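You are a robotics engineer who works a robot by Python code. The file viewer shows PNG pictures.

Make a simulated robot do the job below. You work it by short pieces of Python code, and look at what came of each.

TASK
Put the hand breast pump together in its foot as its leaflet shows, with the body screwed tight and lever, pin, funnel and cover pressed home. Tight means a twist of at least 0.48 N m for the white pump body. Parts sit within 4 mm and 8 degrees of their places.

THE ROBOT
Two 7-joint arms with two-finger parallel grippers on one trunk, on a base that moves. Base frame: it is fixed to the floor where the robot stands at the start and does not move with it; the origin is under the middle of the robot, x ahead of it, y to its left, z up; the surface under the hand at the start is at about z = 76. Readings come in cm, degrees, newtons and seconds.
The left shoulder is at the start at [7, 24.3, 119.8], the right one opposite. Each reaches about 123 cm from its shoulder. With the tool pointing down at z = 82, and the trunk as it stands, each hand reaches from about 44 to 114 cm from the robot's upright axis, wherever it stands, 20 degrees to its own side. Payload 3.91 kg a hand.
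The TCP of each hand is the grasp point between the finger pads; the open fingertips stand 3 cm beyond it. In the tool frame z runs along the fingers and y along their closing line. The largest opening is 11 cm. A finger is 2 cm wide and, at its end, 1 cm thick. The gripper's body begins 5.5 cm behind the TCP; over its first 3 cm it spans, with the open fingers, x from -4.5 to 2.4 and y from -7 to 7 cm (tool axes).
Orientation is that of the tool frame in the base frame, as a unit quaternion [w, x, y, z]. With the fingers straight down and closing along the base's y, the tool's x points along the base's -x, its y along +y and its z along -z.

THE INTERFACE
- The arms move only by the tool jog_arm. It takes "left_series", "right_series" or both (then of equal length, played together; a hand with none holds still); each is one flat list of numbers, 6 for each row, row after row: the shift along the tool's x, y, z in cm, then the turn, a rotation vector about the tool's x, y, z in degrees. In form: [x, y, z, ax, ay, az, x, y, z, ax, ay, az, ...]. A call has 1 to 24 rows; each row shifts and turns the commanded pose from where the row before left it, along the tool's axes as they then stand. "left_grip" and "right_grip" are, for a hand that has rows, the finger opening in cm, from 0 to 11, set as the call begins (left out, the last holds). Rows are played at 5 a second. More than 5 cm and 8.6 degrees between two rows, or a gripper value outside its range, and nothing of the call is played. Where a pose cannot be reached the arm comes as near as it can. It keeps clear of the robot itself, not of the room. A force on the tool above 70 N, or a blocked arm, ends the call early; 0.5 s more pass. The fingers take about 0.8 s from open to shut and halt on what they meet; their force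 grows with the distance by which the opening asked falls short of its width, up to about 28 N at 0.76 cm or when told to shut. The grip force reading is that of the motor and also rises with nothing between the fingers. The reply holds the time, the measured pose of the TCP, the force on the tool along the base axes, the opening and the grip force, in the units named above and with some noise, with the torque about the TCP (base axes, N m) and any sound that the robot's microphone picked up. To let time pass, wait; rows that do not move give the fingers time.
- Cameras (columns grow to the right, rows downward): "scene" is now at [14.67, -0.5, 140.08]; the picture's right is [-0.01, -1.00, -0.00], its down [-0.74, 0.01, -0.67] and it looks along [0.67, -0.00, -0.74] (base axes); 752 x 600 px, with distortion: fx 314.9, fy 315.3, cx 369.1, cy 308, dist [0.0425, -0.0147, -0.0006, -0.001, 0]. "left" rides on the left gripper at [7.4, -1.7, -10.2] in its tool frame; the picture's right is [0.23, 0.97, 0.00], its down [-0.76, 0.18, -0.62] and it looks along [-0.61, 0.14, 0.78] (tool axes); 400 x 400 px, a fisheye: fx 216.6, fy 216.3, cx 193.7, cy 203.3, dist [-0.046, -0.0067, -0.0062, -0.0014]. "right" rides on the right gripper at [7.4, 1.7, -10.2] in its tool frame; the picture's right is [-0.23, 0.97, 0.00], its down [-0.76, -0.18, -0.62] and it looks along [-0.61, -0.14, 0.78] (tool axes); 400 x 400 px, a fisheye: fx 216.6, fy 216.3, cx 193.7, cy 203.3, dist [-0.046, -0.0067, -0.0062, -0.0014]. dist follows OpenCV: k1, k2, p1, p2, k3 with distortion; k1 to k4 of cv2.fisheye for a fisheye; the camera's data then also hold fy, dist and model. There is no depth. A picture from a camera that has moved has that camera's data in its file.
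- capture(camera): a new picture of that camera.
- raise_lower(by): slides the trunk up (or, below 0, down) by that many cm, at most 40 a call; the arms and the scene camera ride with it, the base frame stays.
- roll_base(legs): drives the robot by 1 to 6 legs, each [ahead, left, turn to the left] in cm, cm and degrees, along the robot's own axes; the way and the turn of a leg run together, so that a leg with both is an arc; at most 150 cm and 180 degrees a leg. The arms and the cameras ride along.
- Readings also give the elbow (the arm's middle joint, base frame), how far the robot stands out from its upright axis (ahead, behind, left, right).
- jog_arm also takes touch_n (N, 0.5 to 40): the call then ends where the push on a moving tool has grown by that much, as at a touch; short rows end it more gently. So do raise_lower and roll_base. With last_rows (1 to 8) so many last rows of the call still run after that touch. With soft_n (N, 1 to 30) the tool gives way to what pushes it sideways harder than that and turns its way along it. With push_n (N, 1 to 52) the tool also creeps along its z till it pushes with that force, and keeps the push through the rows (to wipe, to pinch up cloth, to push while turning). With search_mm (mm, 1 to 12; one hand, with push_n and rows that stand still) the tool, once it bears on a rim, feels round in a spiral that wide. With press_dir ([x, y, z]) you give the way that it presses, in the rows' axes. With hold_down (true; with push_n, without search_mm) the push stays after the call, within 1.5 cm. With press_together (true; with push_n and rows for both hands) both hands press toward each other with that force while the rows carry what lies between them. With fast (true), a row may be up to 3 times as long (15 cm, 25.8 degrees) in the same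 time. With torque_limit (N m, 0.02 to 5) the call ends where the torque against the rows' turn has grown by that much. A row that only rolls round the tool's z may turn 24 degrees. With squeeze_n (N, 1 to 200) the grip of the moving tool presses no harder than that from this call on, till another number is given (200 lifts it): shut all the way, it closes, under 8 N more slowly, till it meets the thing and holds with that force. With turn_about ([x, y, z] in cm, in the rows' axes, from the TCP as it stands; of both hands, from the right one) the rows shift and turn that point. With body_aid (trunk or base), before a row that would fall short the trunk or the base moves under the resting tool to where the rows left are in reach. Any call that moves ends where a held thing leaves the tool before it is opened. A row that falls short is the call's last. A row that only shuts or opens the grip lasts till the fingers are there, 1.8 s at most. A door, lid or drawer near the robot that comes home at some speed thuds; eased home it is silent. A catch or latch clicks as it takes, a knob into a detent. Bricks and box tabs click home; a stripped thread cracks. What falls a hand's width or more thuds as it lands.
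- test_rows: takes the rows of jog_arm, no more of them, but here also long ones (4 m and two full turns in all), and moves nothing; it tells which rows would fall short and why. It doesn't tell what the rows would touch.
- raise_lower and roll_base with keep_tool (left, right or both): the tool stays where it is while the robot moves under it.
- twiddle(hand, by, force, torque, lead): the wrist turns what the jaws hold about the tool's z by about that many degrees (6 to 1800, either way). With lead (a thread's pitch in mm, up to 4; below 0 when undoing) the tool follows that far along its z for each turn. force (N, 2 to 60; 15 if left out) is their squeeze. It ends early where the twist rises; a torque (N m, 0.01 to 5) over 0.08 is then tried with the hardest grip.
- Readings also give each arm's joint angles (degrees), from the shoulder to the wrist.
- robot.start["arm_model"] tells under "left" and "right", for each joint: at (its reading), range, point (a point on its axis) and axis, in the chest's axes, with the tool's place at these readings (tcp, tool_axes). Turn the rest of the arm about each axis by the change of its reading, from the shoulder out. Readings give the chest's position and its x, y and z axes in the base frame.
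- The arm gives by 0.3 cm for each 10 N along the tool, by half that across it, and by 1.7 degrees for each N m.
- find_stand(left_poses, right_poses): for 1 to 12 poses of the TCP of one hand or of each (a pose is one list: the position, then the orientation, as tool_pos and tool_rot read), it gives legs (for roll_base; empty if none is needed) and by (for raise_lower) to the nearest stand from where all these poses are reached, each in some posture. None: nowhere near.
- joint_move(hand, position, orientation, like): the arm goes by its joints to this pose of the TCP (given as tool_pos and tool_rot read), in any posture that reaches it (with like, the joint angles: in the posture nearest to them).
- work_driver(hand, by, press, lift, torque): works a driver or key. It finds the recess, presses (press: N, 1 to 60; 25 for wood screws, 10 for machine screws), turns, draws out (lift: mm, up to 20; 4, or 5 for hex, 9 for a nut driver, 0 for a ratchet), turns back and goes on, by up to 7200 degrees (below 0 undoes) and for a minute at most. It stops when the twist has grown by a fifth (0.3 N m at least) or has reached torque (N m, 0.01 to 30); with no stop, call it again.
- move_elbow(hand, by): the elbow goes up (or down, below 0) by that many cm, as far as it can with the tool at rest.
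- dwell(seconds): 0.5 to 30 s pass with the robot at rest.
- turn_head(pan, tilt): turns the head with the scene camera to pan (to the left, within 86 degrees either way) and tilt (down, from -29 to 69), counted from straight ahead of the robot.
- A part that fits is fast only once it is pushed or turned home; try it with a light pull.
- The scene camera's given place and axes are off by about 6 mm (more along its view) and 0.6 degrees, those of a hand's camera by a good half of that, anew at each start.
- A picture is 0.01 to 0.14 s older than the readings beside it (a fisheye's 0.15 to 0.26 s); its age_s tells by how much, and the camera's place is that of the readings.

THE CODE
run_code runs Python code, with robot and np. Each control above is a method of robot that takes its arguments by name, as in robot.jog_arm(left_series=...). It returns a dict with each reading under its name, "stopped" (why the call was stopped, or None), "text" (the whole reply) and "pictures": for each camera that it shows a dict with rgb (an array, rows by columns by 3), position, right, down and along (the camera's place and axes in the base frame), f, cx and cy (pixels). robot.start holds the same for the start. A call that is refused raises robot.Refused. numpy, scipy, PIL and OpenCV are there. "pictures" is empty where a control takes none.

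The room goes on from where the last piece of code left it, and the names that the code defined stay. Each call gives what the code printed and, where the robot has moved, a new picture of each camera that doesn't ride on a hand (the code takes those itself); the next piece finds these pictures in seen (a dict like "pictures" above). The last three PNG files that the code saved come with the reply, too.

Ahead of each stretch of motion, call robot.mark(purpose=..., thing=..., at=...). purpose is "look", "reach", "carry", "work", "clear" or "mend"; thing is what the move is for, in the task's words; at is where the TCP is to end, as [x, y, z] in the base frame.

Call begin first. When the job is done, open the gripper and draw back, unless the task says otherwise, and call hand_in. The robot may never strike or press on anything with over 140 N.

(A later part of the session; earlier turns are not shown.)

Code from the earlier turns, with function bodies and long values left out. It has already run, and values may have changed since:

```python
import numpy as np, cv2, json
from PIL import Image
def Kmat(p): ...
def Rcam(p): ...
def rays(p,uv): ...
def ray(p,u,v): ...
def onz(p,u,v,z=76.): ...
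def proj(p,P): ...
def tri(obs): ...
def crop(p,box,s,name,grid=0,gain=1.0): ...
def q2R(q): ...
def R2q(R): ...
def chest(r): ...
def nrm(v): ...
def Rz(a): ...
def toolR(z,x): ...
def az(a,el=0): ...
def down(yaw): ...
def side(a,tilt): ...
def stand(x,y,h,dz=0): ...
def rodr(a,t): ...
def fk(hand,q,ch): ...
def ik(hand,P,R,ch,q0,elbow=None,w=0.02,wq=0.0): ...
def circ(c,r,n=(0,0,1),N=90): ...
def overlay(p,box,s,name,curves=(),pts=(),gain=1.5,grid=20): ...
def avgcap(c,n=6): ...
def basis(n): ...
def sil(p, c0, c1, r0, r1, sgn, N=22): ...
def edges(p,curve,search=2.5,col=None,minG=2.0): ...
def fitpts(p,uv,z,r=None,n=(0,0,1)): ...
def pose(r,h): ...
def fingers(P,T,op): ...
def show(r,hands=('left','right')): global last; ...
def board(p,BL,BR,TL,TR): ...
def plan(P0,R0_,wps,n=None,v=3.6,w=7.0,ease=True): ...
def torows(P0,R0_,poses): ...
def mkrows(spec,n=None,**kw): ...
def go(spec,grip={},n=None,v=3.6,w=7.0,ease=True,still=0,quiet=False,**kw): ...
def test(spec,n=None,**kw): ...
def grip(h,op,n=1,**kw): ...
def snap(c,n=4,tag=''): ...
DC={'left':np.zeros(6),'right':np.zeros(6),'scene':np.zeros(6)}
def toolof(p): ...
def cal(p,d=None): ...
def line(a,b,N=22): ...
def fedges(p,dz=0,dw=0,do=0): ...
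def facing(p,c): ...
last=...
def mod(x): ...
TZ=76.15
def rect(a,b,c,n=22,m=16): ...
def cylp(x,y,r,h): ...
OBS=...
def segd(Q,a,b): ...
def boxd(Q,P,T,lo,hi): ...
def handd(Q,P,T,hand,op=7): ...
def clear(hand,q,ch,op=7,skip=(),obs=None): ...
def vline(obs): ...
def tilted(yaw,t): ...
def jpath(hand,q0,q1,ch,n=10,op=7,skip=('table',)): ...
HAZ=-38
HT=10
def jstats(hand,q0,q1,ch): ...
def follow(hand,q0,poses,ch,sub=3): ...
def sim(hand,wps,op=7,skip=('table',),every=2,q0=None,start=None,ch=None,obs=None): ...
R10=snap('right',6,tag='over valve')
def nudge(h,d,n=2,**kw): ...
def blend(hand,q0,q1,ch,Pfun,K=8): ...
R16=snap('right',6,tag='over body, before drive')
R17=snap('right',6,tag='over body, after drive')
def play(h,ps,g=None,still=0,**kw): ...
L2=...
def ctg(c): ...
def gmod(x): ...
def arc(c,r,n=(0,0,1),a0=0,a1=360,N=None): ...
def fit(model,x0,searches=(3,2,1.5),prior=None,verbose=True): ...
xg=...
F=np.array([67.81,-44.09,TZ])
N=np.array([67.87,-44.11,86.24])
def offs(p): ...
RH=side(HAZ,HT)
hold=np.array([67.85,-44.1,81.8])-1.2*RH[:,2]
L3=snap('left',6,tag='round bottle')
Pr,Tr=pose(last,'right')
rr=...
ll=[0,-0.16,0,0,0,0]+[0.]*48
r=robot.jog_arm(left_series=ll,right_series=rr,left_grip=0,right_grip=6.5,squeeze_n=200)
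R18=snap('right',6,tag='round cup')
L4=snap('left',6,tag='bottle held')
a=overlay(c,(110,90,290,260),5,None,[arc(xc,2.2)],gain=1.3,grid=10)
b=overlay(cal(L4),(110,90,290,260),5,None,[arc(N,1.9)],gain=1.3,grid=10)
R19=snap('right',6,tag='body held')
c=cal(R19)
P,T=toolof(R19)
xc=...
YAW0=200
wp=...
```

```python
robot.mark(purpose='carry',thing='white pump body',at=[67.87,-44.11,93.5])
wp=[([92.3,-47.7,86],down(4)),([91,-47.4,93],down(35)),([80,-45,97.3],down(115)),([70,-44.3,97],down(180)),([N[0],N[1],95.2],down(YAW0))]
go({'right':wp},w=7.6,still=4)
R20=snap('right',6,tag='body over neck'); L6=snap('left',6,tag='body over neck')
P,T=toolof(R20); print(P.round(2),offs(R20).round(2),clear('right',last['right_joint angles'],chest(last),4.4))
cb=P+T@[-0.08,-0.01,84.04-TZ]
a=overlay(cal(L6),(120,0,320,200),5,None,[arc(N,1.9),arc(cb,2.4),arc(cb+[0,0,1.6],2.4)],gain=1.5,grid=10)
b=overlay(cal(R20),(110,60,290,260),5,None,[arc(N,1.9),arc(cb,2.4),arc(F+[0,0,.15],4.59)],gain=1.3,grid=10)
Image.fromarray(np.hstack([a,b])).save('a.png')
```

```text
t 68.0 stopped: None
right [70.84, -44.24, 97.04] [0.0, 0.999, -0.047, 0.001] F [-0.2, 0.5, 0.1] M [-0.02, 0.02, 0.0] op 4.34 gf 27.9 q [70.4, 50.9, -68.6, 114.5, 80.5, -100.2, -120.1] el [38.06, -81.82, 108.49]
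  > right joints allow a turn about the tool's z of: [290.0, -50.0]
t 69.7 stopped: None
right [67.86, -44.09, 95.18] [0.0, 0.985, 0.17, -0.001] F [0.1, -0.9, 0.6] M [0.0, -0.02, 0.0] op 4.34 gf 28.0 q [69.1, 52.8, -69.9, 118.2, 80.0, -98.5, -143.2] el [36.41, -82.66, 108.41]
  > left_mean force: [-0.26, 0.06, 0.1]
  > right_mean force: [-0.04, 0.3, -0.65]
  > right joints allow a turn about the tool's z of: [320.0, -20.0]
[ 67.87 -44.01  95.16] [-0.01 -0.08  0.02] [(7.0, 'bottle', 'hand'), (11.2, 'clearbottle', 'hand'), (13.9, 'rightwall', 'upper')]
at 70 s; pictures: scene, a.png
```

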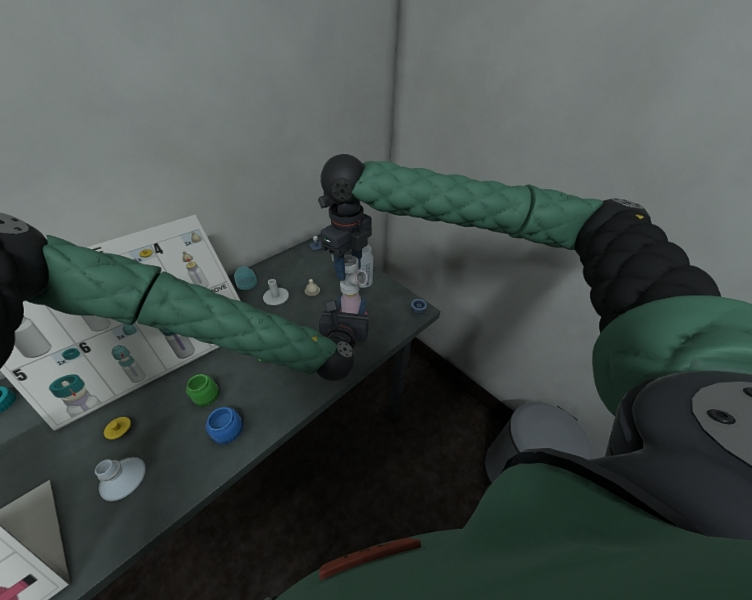

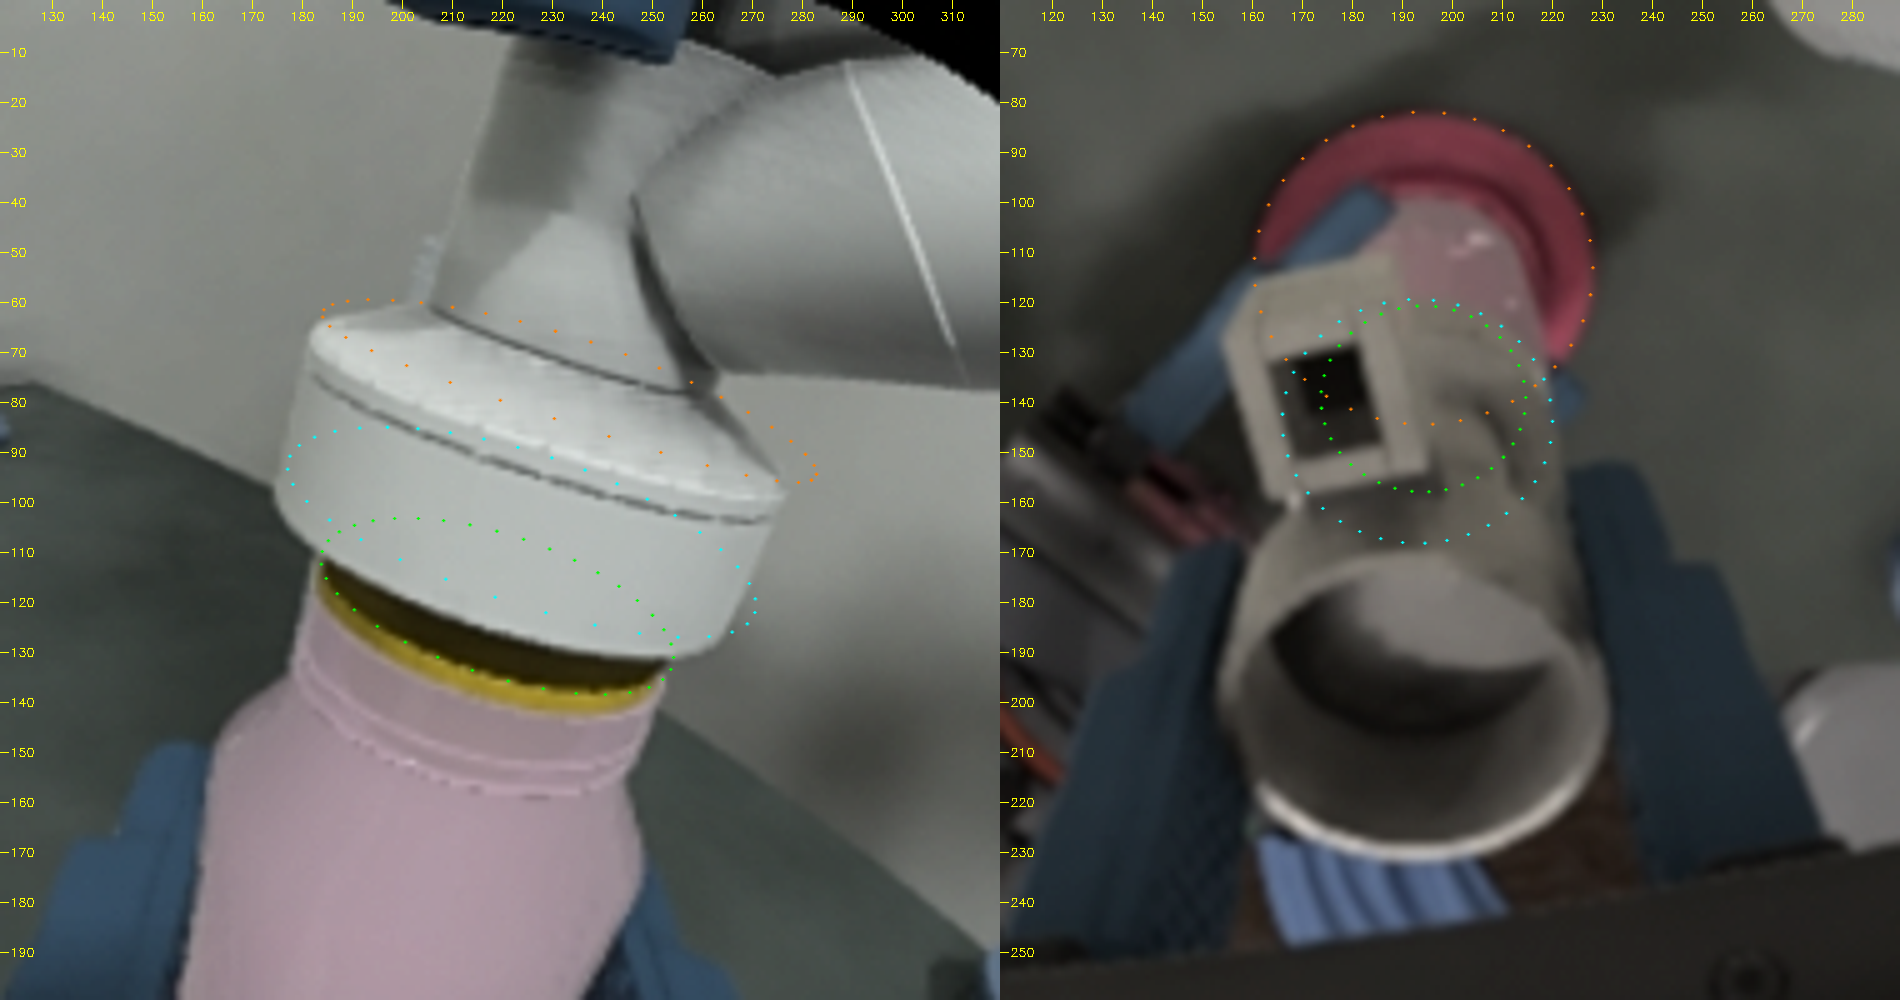

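```python
def cylmod(c,ctr,z0,z1,r,w=70,bottom=True):
    a=facing(c,ctr); o=[(c,sil(c,[ctr[0],ctr[1],z0+0.15],[ctr[0],ctr[1],z1],r,r,s)) for s in (-1,1)]
    if bottom: o.append((c,arc([ctr[0],ctr[1],z0],r,a0=a-w,a1=a+w)))
    return o
xk=fit(lambda x:cylmod(cal(L3),x[:2],x[2],x[2]+1.2,x[3])+[(cal(R18),arc([x[0],x[1],x[2]],x[3],a0=100,a1=170))]+[(cal(R10),arc([x[0],x[1],x[2]],x[3],a0=60,a1=140))],[92.4,-47.71,TZ,2.35],searches=(2,1.5,1))
c6=cal(L6); a=facing(c6,N)
xn=fit(lambda x:cylmod(c6,x[:2],84.9,85.8,x[2],bottom=False)+[(c6,sil(c6,[x[0],x[1],81.3],[x[0],x[1],83.0],2.6,2.6,s)) for s in (1,-1)],[N[0],N[1],1.85],searches=(2,1.5,1),prior=lambda x:[(az(a)[:2]@(x[:2]-N[:2]))/0.02])
xv=fit(lambda x:[(cal(L4),arc(x[:3],1.89,a0=a+60,a1=a+300),[1,1,-2])],N,searches=(2,1.2))
for rk in (2.28,2.33,2.38):
    xq=fit(lambda x:cylmod(c6,x[:2],x[2],x[2]+1.3,rk),[cb[0],cb[1]+0.1,cb[2]-0.1],searches=(4,2,1.2))
    d=xq[:2]-xn[:2]; print(rk,'collar-neck: toward camera %.2f, across %.2f'%(d@az(a)[:2],d@az(a+90)[:2]))
print('cb',cb.round(2),'across dir',az(a+90).round(2))
```

```text
fit [ 92.39 -47.75  75.88   2.35] rms 0.34 n [22, 21, 28, 22, 21]
fit [ 67.87 -44.11   1.96] rms 0.33 n [22, 22, 22, 18]
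fit [ 68.03 -44.17  86.2 ] rms 0.22 n [46]
fit [ 67.69 -43.73  87.05] rms 0.17 n [22, 21, 28]
2.28 collar-neck: toward camera 0.40, across -0.12
fit [ 67.84 -43.89  86.97] rms 0.18 n [22, 21, 28]
2.33 collar-neck: toward camera 0.18, across -0.12
fit [ 67.99 -44.06  86.89] rms 0.17 n [22, 21, 28]
2.38 collar-neck: toward camera -0.04, across -0.13
cb [ 67.78 -44.01  87.27] across dir [-0.75 -0.66  0.  ]
at 70 s; pictures: none, as the robot has not moved
```

```python
TZ=76.0
P,T=pose(last,'right')
r=go({'right':[(P+[0.01,-0.19,-0.4],down(YAW0)),(P+[0.01,-0.19,-2.7],None)]},n=9,ease=False,touch_n=4)
print(last['left_wrist_force'],last['left_wrist_torque'])
L7=snap('left',4,tag='body on neck')
_=overlay(cal(L7),(120,20,320,220),5,'a.png',[arc(N,1.9)],gain=1.5,grid=10)
```

```text
t 71.2 stopped: stopped in row 5 (right hand): the force on the tool changed by as much as was asked; the commanded pose now lies on the row's line, as far along as the tool got
right [67.86, -44.27, 94.41] [0.001, 0.985, 0.174, 0.003] F [0.7, -0.9, 0.2] M [0.02, -0.03, -0.02] op 4.34 gf 27.5 q [68.6, 53.2, -70.6, 118.0, 78.8, -97.4, -144.1] el [35.92, -82.8, 108.29]
  > right joints allow a turn about the tool's z of: [320.0, -20.0]
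  > stopped in row 5 (right hand): the force on the tool changed by as much as was asked; the commanded pose now lies on the row's line, as far along as the tool got
[-0.3, -0.8, -0.1] [-0.03, -0.05, 0.01]
at 71 s; pictures: scene, a.png
```

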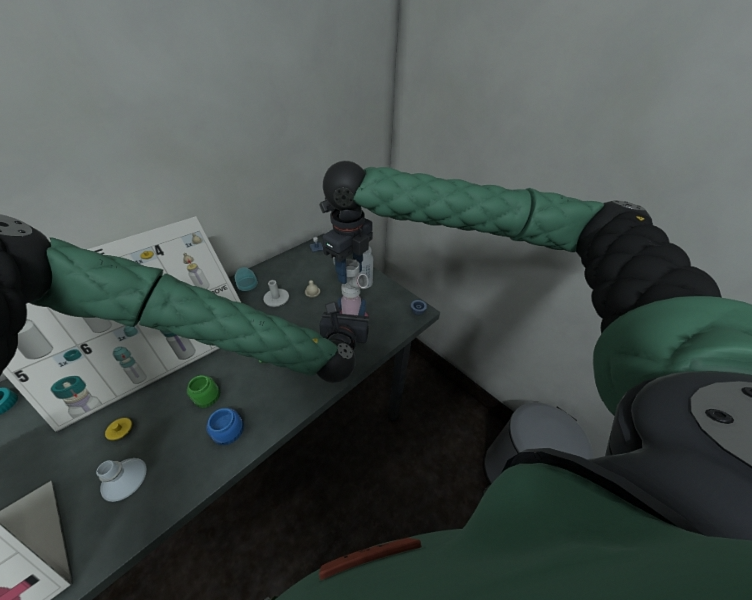

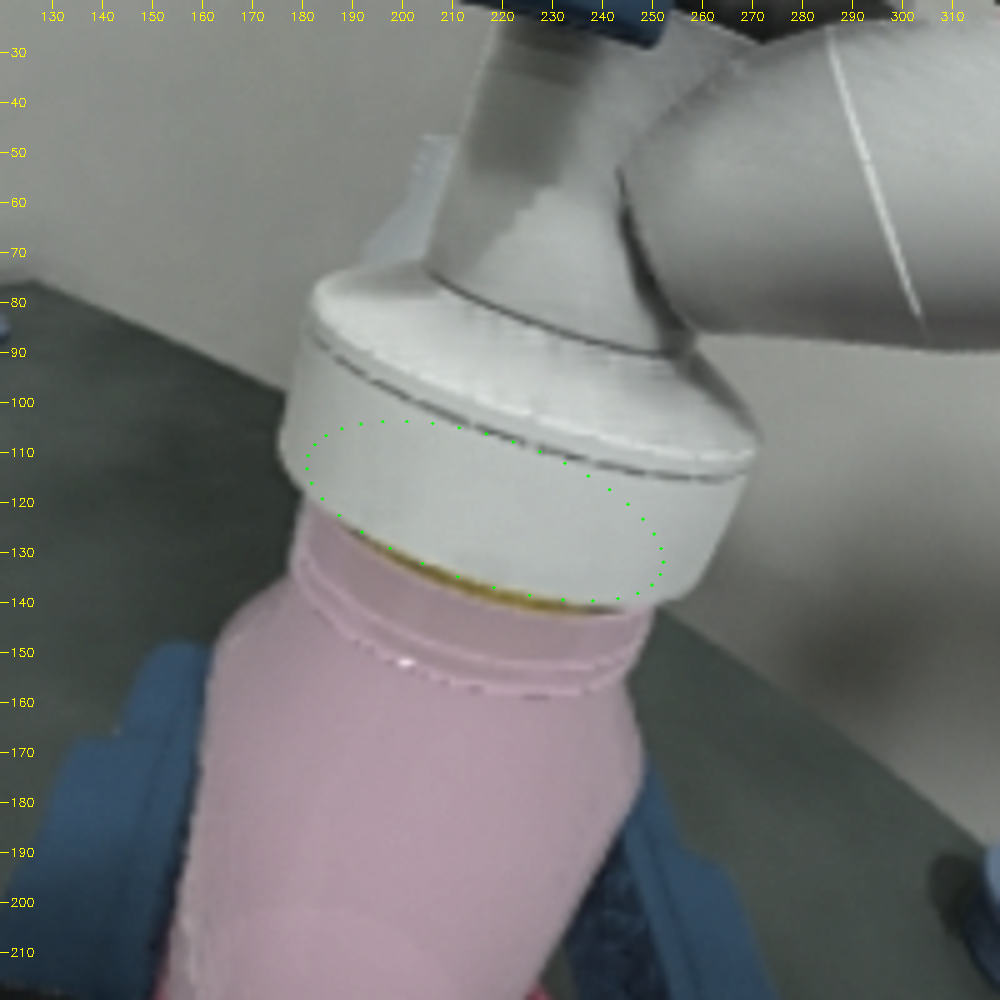

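```python
c7=cal(L7); R21=snap('right',4,tag='body on neck')
print('left cam moved',(L7['position']-L6['position']).round(2),'right by camera',toolof(R21)[0].round(2))
xn=fit(lambda x:cylmod(c7,x[:2],84.9,85.6,x[2],bottom=False)+[(c7,sil(c7,[x[0],x[1],81.3],[x[0],x[1],83.0],x[3],x[3],s)) for s in (1,-1)]+[(c7,arc([x[0],x[1],x[4]],1.9,a0=a-35,a1=a+35),[1,1,-2])],[N[0],N[1],1.93,2.6,86.0],searches=(2,1.5,1),prior=lambda x:[(x[3]-2.58)/0.01])
for zb in (86.15,86.25,86.35):
    xq=fit(lambda x:cylmod(c7,x[:2],zb,zb+1.3,x[2]),[67.9,-44.2,2.33],searches=(4,2,1.2))
    d=xq[:2]-xn[:2]; print(zb,'collar-neck: toward camera %.2f, across %.2f'%(d@az(a)[:2],d@az(a+90)[:2]))
# valve before the body came, same camera pose
c4=cal(L4)
xv=fit(lambda x:[(c4,arc(x[:3],x[3],a0=a+60,a1=a+300),[1,1,-2]),(c4,arc(x[:3],x[3],a0=a-55,a1=a+55))],[*N,1.9],searches=(2,1.2),prior=lambda x:[(x[3]-1.88)/0.005])
print(a,(L7['position']-L4['position']).round(2))
_=Image.fromarray(np.hstack([crop(L4,(165,90,275,170),9,None,10,1.5),crop(L7,(165,90,275,170),9,None,10,1.5)])).save('a.png')
```

```text
left cam moved [ 0.03 -0.18  0.05] right by camera [ 67.93 -44.32  94.41]
fit [ 67.79 -44.17   1.94   2.58  86.1 ] rms 0.27 n [22, 22, 22, 10, 21]
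fit [ 68.29 -44.66   2.41] rms 0.28 n [22, 22, 28]
86.15 collar-neck: toward camera -0.70, across -0.06
fit [ 68.14 -44.48   2.36] rms 0.28 n [22, 21, 28]
86.25 collar-neck: toward camera -0.46, across -0.06
fit [ 67.98 -44.3    2.31] rms 0.27 n [22, 21, 27]
86.35 collar-neck: toward camera -0.23, across -0.06
fit [ 67.91 -44.03  86.26   1.88] rms 0.32 n [48, 22]
131.09474207531017 [-0.01 -0.2   0.02]
at 71 s; pictures: a.png
```

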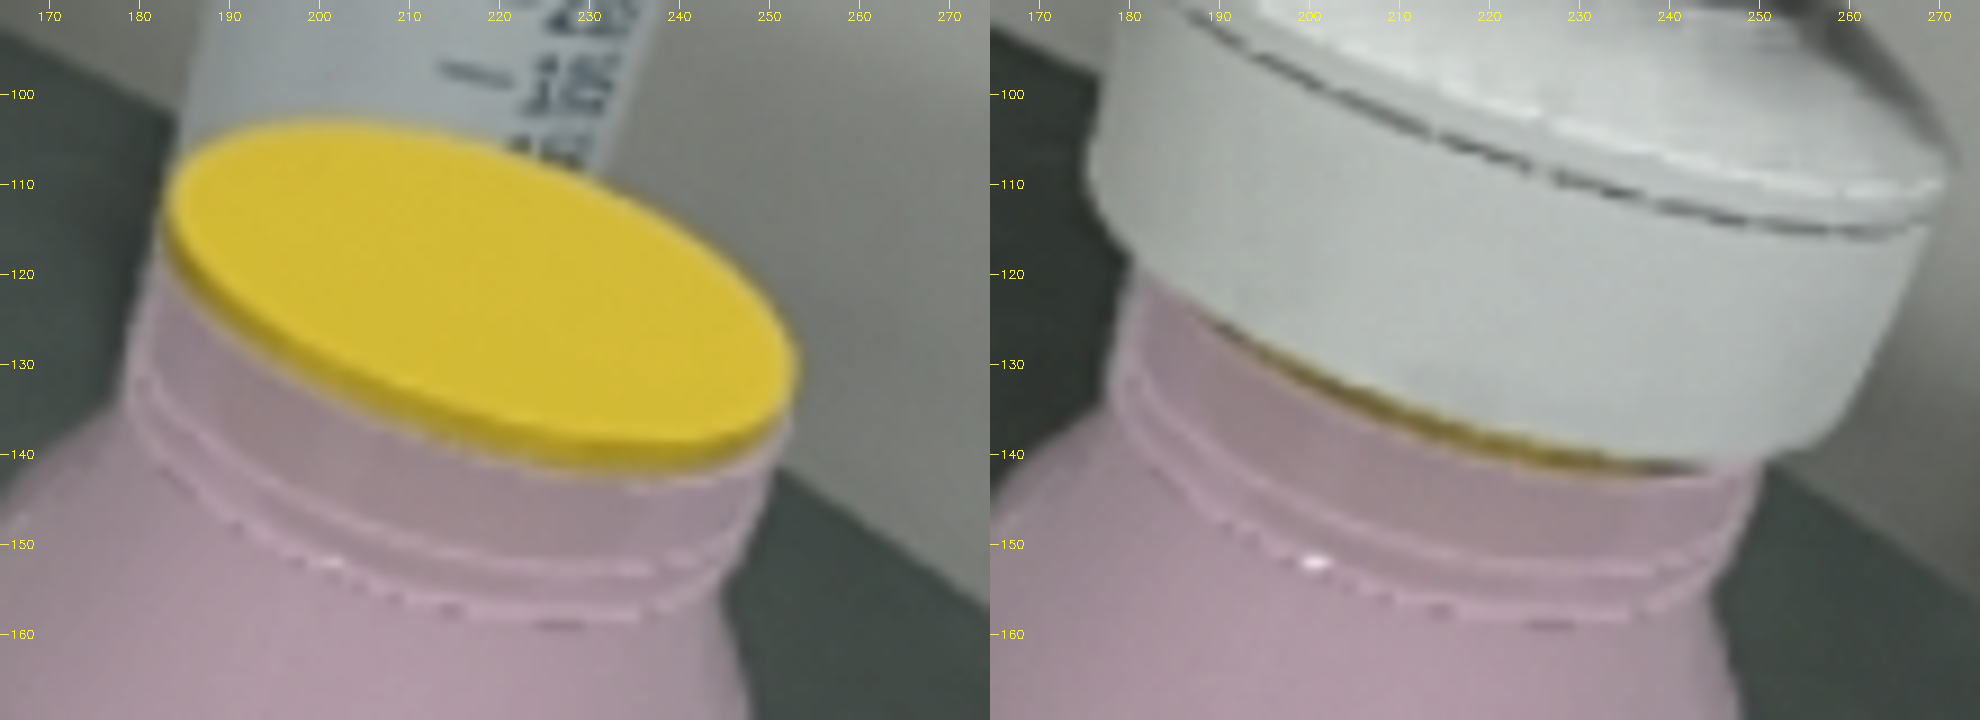

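```python
nudge('right',[-0.19,0.16,0.08],n=1,still=3)
L8=snap('left',4,tag='body shifted'); c8_=cal(L8)
xn=fit(lambda x:cylmod(c8_,x[:2],84.9,85.6,x[2],bottom=False)+[(c8_,sil(c8_,[x[0],x[1],81.3],[x[0],x[1],83.0],x[3],x[3],s)) for s in (1,-1)],[N[0],N[1],1.93,2.6],searches=(3,1.5,1),prior=lambda x:[(x[3]-2.58)/0.01])
VL=Rcam(c4).T@(xv[:3]-c4['position'])   # valve top in the left camera's frame
vv=c8_['position']+Rcam(c8_)@VL
xq=fit(lambda x:cylmod(c8_,x[:2],x[2],x[2]+1.3,2.34),[vv[0],vv[1],86.35],searches=(4,2,1.2))
d=xq[:2]-vv[:2]; print(vv.round(2),'collar-valve: toward camera %.2f, across %.2f (neck %.2f), gap %.2f'%(d@az(a)[:2],d@az(a+90)[:2],(xq[:2]-xn[:2])@az(a+90)[:2],xq[2]-vv[2]))
_=crop(L8,(165,70,285,170),7,'a.png',10,1.5)
```

```text
t 72.1 stopped: None
right [67.74, -44.09, 94.44] [0.001, 0.985, 0.174, 0.003] F [0.6, -0.7, -0.8] M [0.01, -0.01, 0.01] op 4.34 gf 27.7 q [68.6, 53.2, -70.6, 118.4, 78.8, -97.5, -143.7] el [36.07, -82.96, 108.16]
  > left_mean force: [-0.54, -0.39, 1.74]
  > right_mean force: [0.02, 0.0, -0.49]
  > right joints allow a turn about the tool's z of: [320.0, -20.0]
fit [ 67.84 -44.17   1.94   2.58] rms 0.34 n [22, 22, 22, 18]
fit [ 67.8  -44.19  86.33] rms 0.22 n [21, 22, 27]
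[ 67.91 -44.18  86.24] collar-valve: toward camera 0.07, across 0.09 (neck 0.04), gap 0.08
at 72 s; pictures: scene, a.png
```

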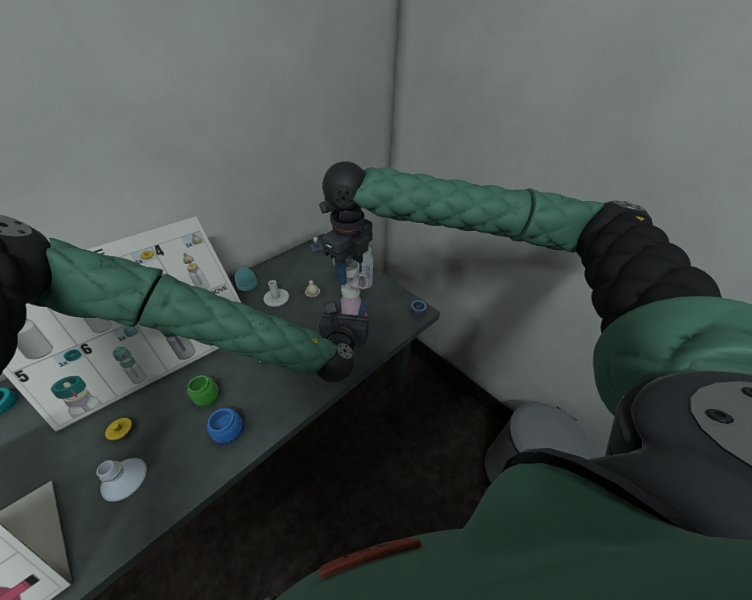

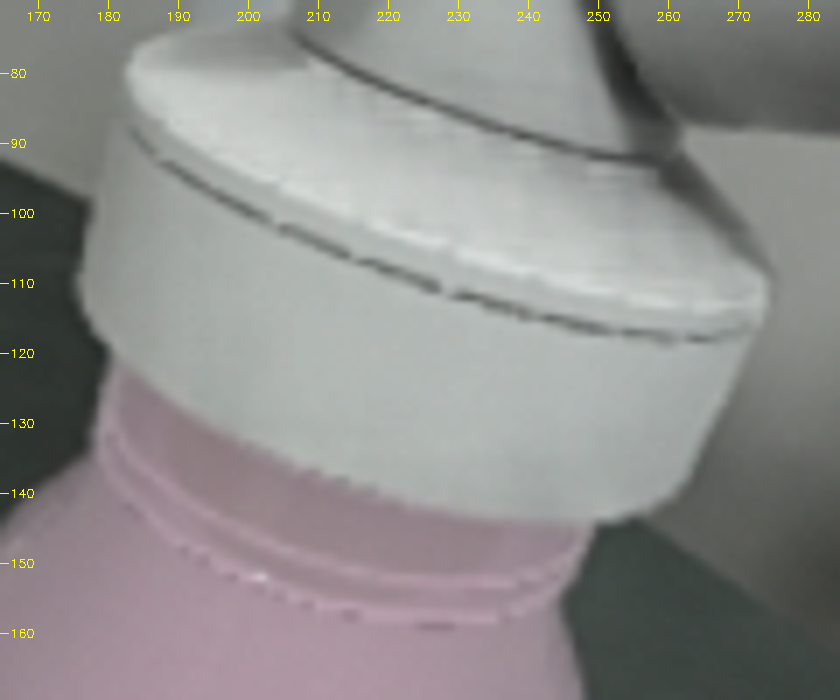

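```python
P,T=pose(last,'right')
r=go({'right':[(P+[0.06,0.0,-0.15],T),(P+[0.06,0.0,-1.8],None)]},n=7,ease=False,touch_n=6)
print(last['left_wrist_force'],last['left_wrist_torque'])
L9=snap('left',4,tag='body on thread')
_=crop(L9,(165,70,285,190),6,'a.png',10,1.5)
```

```text
t 73.8 stopped: stopped in row 6 (right hand): the force on the tool changed by as much as was asked; the commanded pose now lies on the row's line, as far along as the tool got
right [67.75, -44.05, 93.64] [-0.001, 0.984, 0.176, 0.003] F [-0.2, 0.9, 0.0] M [0.12, 0.04, 0.03] op 4.34 gf 27.9 q [67.9, 53.1, -70.8, 118.1, 78.3, -96.8, -144.0] el [35.97, -82.75, 107.77]
  > right joints allow a turn about the tool's z of: [320.0, -20.0]
  > stopped in row 6 (right hand): the force on the tool changed by as much as was asked; the commanded pose now lies on the row's line, as far along as the tool got
[0.6, -1.2, 2.3] [0.02, 0.03, -0.05]
at 74 s; pictures: scene, a.png
```

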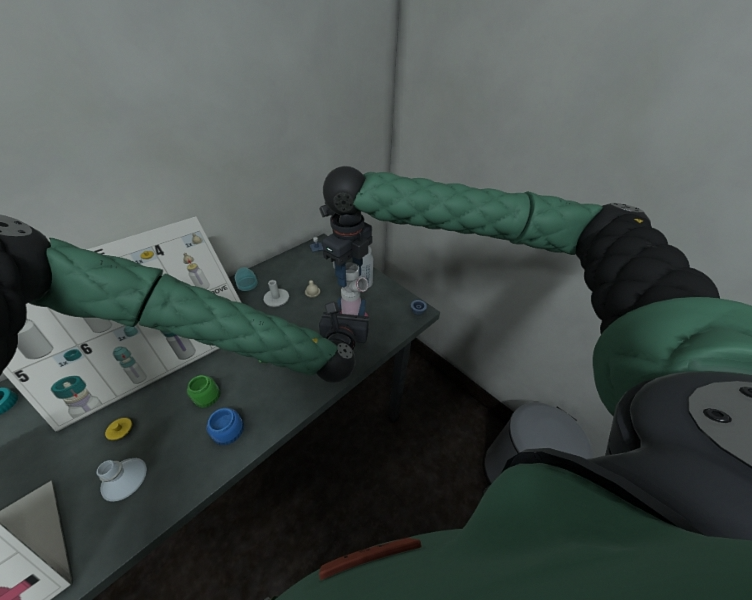

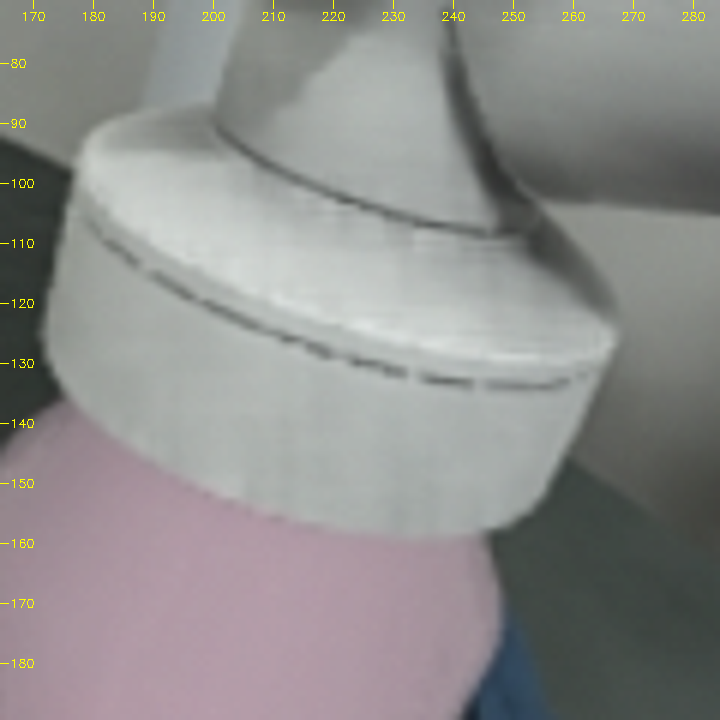

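```python
def yawof(r,h='right'):
    T=pose(r,h)[1]; return np.degrees(np.arctan2(-T[1,0],-T[0,0]))
robot.mark(purpose='work',thing='white pump body',at=[67.8,-44.1,93.2])
r=robot.jog_arm(right_series=[0,0,0,0,0,8.4]*24,push_n=6,torque_limit=0.22,turn_about=[-0.08,-0.01,0]); show(r); print('yaw',yawof(r))
L10=snap('left',3,tag='screwing')
_=crop(L10,(100,0,340,220),4,'a.png',20,1.5)
```

```text
t 79.0 stopped: None
left [66.65, -43.36, 81.99] [0.209, 0.721, -0.252, 0.61] F [-0.6, -2.2, 1.2] M [0.11, -0.16, -0.08] op 4.95 gf 27.9 q [87.8, 4.8, -128.9, 109.3, -16.6, -75.7, -55.9] el [66.32, 5.69, 115.67]
right [67.63, -44.11, 93.4] [0.001, 0.009, 1.0, 0.0] F [0.0, 2.9, 6.6] M [0.13, 0.08, 0.04] op 4.34 gf 27.8 q [54.8, 49.0, -54.5, 118.1, 72.7, -106.3, 54.6] el [35.36, -80.4, 99.9]
  > right joints allow a turn about the tool's z of: [120.0, -230.0]
yaw -1.0312972179978714
at 79 s; pictures: scene, a.png
```

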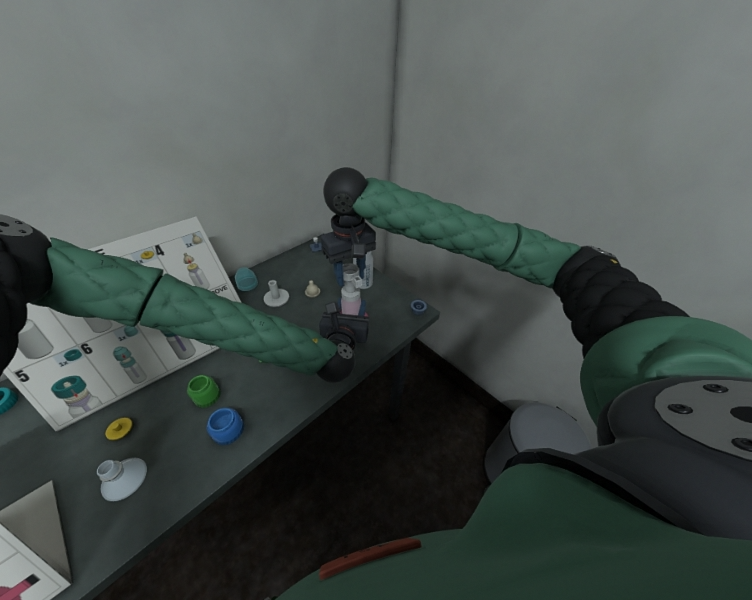

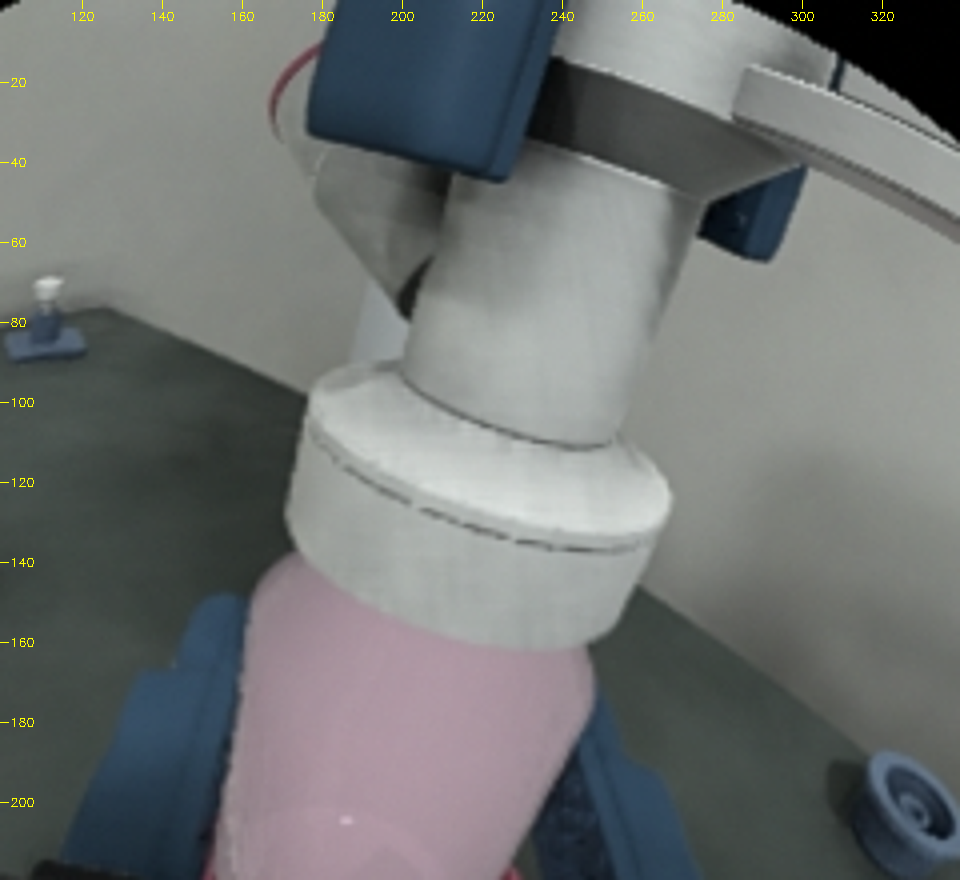

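```python
r=robot.jog_arm(right_series=[0,0,0,0,0,7.0]*15,push_n=6,torque_limit=0.2,turn_about=[-0.08,-0.01,0]); show(r); print('yaw',yawof(r))
L11=snap('left',3,tag='screwing')
_=crop(L11,(100,0,340,220),4,'a.png',20,1.5)
```

```text
t 82.4 stopped: None
left [66.68, -43.36, 81.99] [0.21, 0.721, -0.251, 0.611] F [0.4, -2.1, 0.5] M [0.05, -0.07, -0.08] op 4.95 gf 28.3 q [87.8, 4.8, -128.9, 109.3, -16.5, -75.6, -55.8] el [66.32, 5.69, 115.67]
right [67.71, -44.22, 93.33] [0.0, 0.798, 0.603, 0.002] F [-0.9, 2.2, 7.0] M [0.22, 0.23, 0.01] op 4.34 gf 27.8 q [45.7, 43.3, -42.2, 118.0, 66.6, -114.6, 156.0] el [34.6, -77.03, 93.21]
  > right joints allow a turn about the tool's z of: [10.0, -330.0]
yaw -105.84753898503668
at 82 s; pictures: scene, a.png
```

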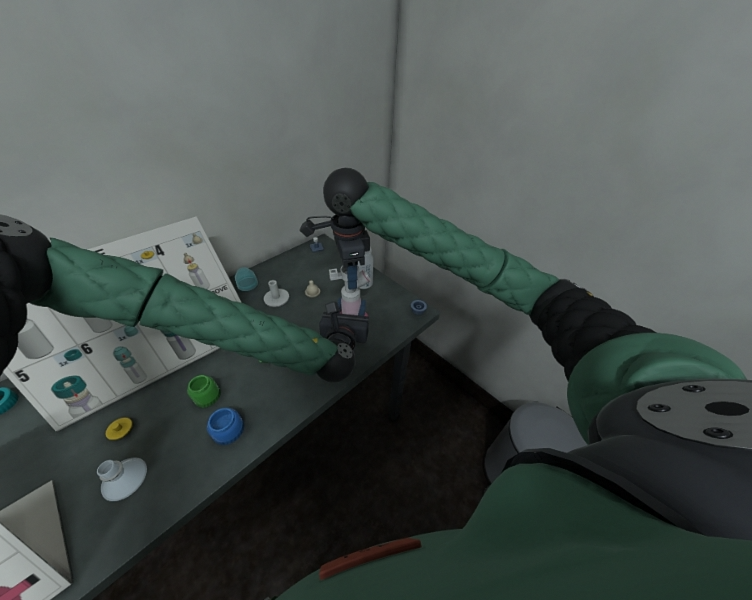

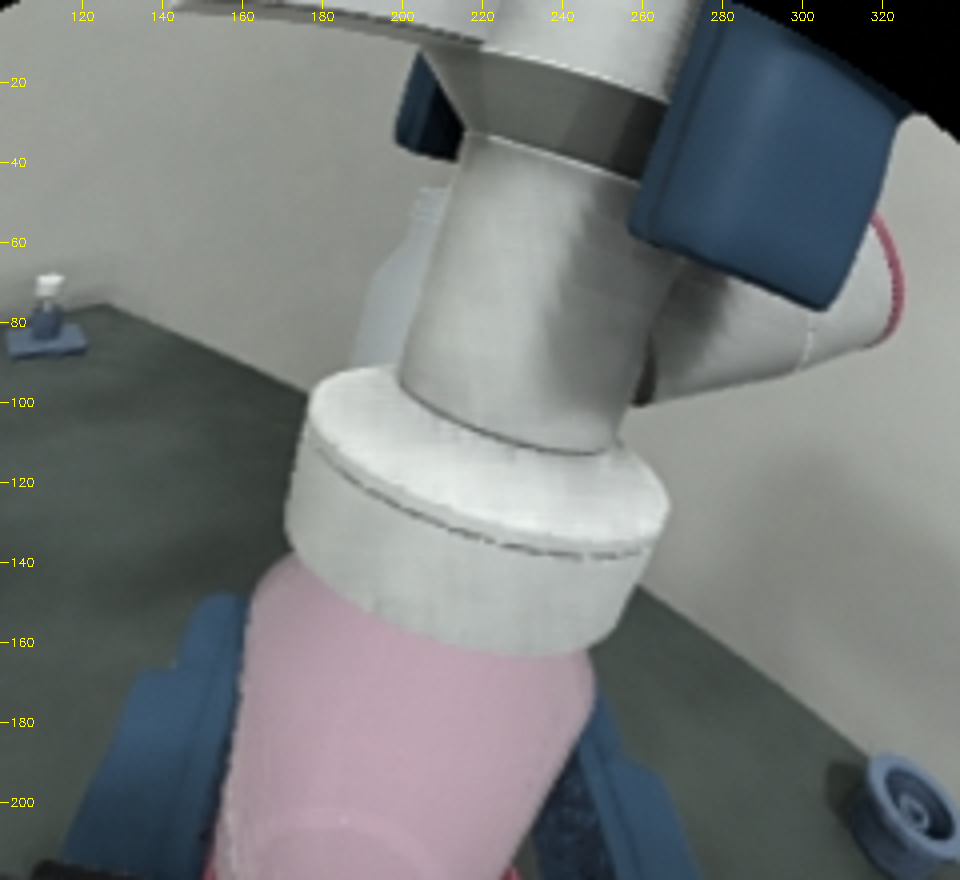

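```python
P,T=pose(last,'right'); Pax=P+T@[-0.08,-0.01,0]; print('axis',Pax.round(2))
grip('right',6.2)
rows=[0,0,-2,0,0,0]*2+[0,0,0,0,0,-22.5]*8+[0.]*6
r=robot.jog_arm(right_series=rows); show(r,('right',)); print('yaw',yawof(r))
robot.dwell(seconds=0.5)
R22=snap('right',5,tag='above body, socket side'); c=cal(R22)
xc=fit(lambda x:[(c,arc([x[0],x[1],93.87],2.2,a0=a0,a1=a0+70)) for a0 in (yawof(r)-125,yawof(r)+55)]+[(c,arc([x[0],x[1],93.87],2.2,a0=yawof(r)-35,a1=yawof(r)+35))],[67.8,-44.15])
P2,T2=toolof(R22); print('cup in tool',(T2.T@(np.r_[xc,93.87]-P2)).round(2))
_=overlay(c,(110,70,290,240),6,'a.png',[arc(np.r_[xc,93.87],2.2)],gain=1.3,grid=10)
```

```text
axis [ 67.68 -44.29  93.33]
t 83.8 stopped: None
right [67.68, -44.2, 93.3] [-0.002, 0.798, 0.603, 0.002] F [0.1, -0.5, -0.3] M [0.01, -0.01, 0.01] op 6.22 gf 0.0 q [45.6, 43.4, -42.0, 118.0, 66.9, -114.6, 155.9] el [34.49, -77.02, 93.43]
  > left_mean force: [0.16, -1.47, 1.86]
  > right_mean force: [-0.51, 0.88, -0.26]
  > right joints allow a turn about the tool's z of: [10.0, -330.0]
t 86.2 stopped: None
right [67.69, -44.11, 97.13] [0.002, -0.601, 0.799, -0.003] F [0.7, -0.8, -0.6] M [0.0, 0.0, -0.02] op 6.22 gf 0.0 q [63.2, 51.0, -60.7, 118.6, 77.9, -104.3, -18.0] el [36.44, -81.85, 105.09]
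  > right joints allow a turn about the tool's z of: [190.0, -150.0]
yaw 73.90017085017963
fit [ 67.77 -44.07] rms 0.28 n [19, 18, 22]
cup in tool [-0.04  0.07  3.29]
at 87 s; pictures: scene, a.png
```

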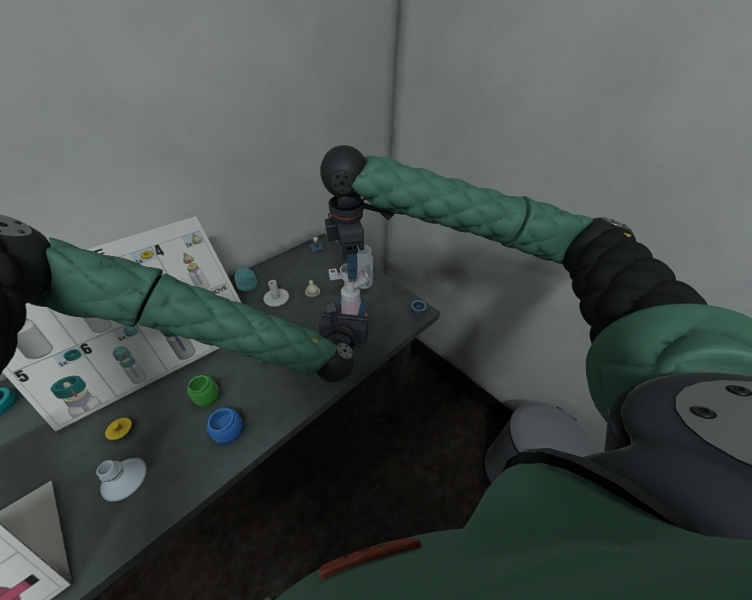

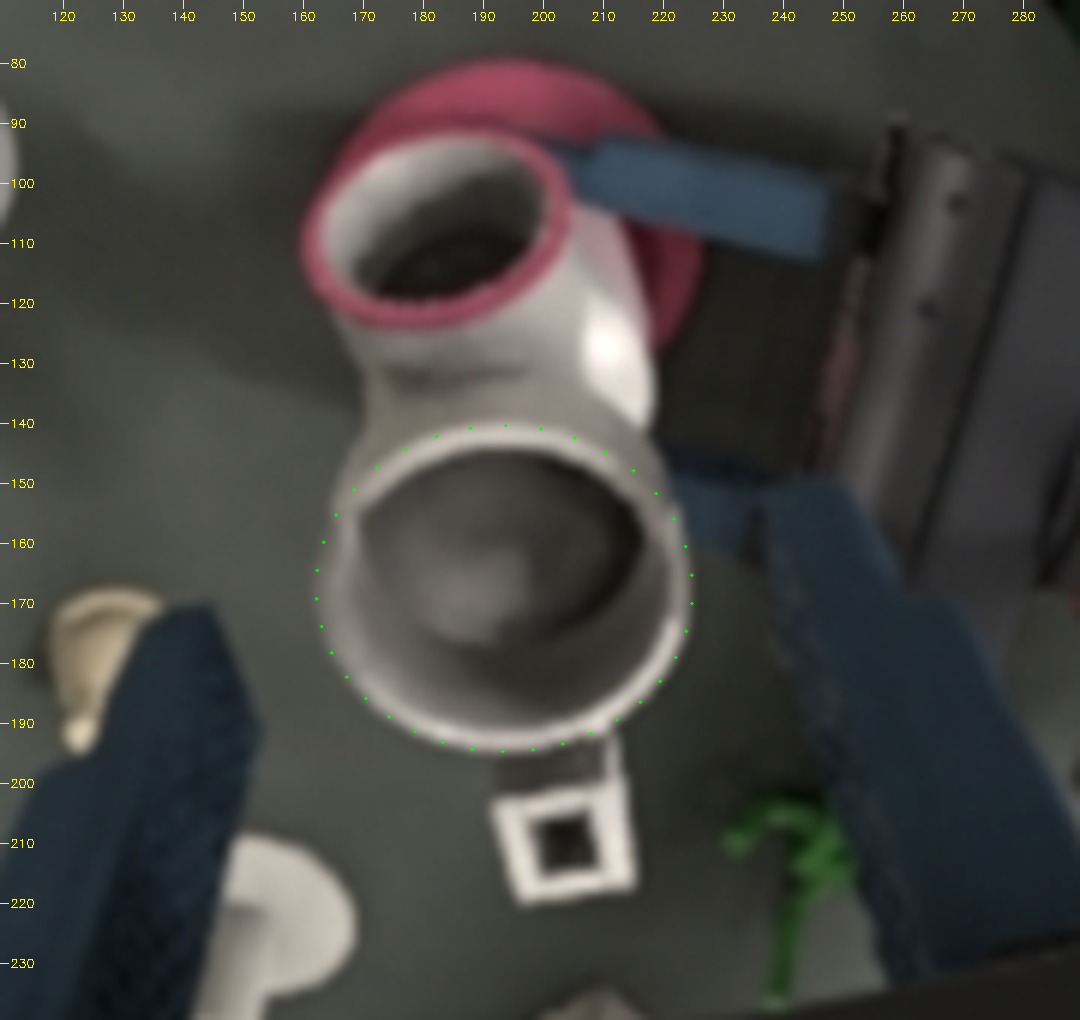

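```python
r=robot.jog_arm(right_series=[-0.02,0.035,1.9,0,0,0]*2+[0.]*6); show(r,('right',))
grip('right',0,squeeze_n=200)
R23=snap('right',5,tag='regripped')
r=robot.jog_arm(right_series=[0,0,0,0,0,7.0]*24,push_n=6,torque_limit=0.2); show(r); print('yaw',yawof(r))
L12=snap('left',3,tag='screwing')
_=crop(L12,(100,0,380,220),4,'a.png',20,1.5)
```

```text
t 87.5 stopped: None
right [67.62, -44.12, 93.24] [0.002, -0.599, 0.801, -0.003] F [-0.3, -0.5, -0.4] M [0.0, 0.0, 0.0] op 6.22 gf 0.1 q [61.3, 51.3, -62.8, 118.2, 75.3, -101.4, -18.4] el [35.64, -81.7, 103.96]
  > right joints allow a turn about the tool's z of: [190.0, -150.0]
t 88.5 stopped: None
right [67.64, -44.13, 93.19] [0.0, -0.599, 0.801, -0.003] F [-1.3, -1.9, -1.0] M [-0.03, 0.04, 0.01] op 4.32 gf 28.6 q [61.3, 51.3, -62.9, 118.1, 75.2, -101.5, -18.4] el [35.88, -81.6, 103.83]
  > left_mean force: [0.06, 0.71, 1.34]
  > right_mean force: [-0.31, -0.96, 0.08]
  > right joints allow a turn about the tool's z of: [190.0, -150.0]
t 93.7 stopped: None
left [66.74, -43.17, 81.95] [0.209, 0.722, -0.249, 0.611] F [1.5, 0.9, -0.2] M [-0.05, -0.11, -0.01] op 4.95 gf 27.9 q [87.8, 4.8, -128.9, 109.3, -16.6, -75.7, -55.7] el [66.23, 6.0, 115.55]
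right [67.66, -44.11, 93.08] [0.0, 0.732, 0.681, -0.001] F [-0.7, -0.7, 6.2] M [0.0, 0.36, 0.04] op 4.32 gf 27.9 q [47.9, 44.9, -45.5, 117.9, 68.3, -112.5, 145.4] el [34.82, -77.88, 94.98]
  > right joints allow a turn about the tool's z of: [30.0, -320.0]
yaw -94.13414926344939
at 94 s; pictures: scene, a.png
```

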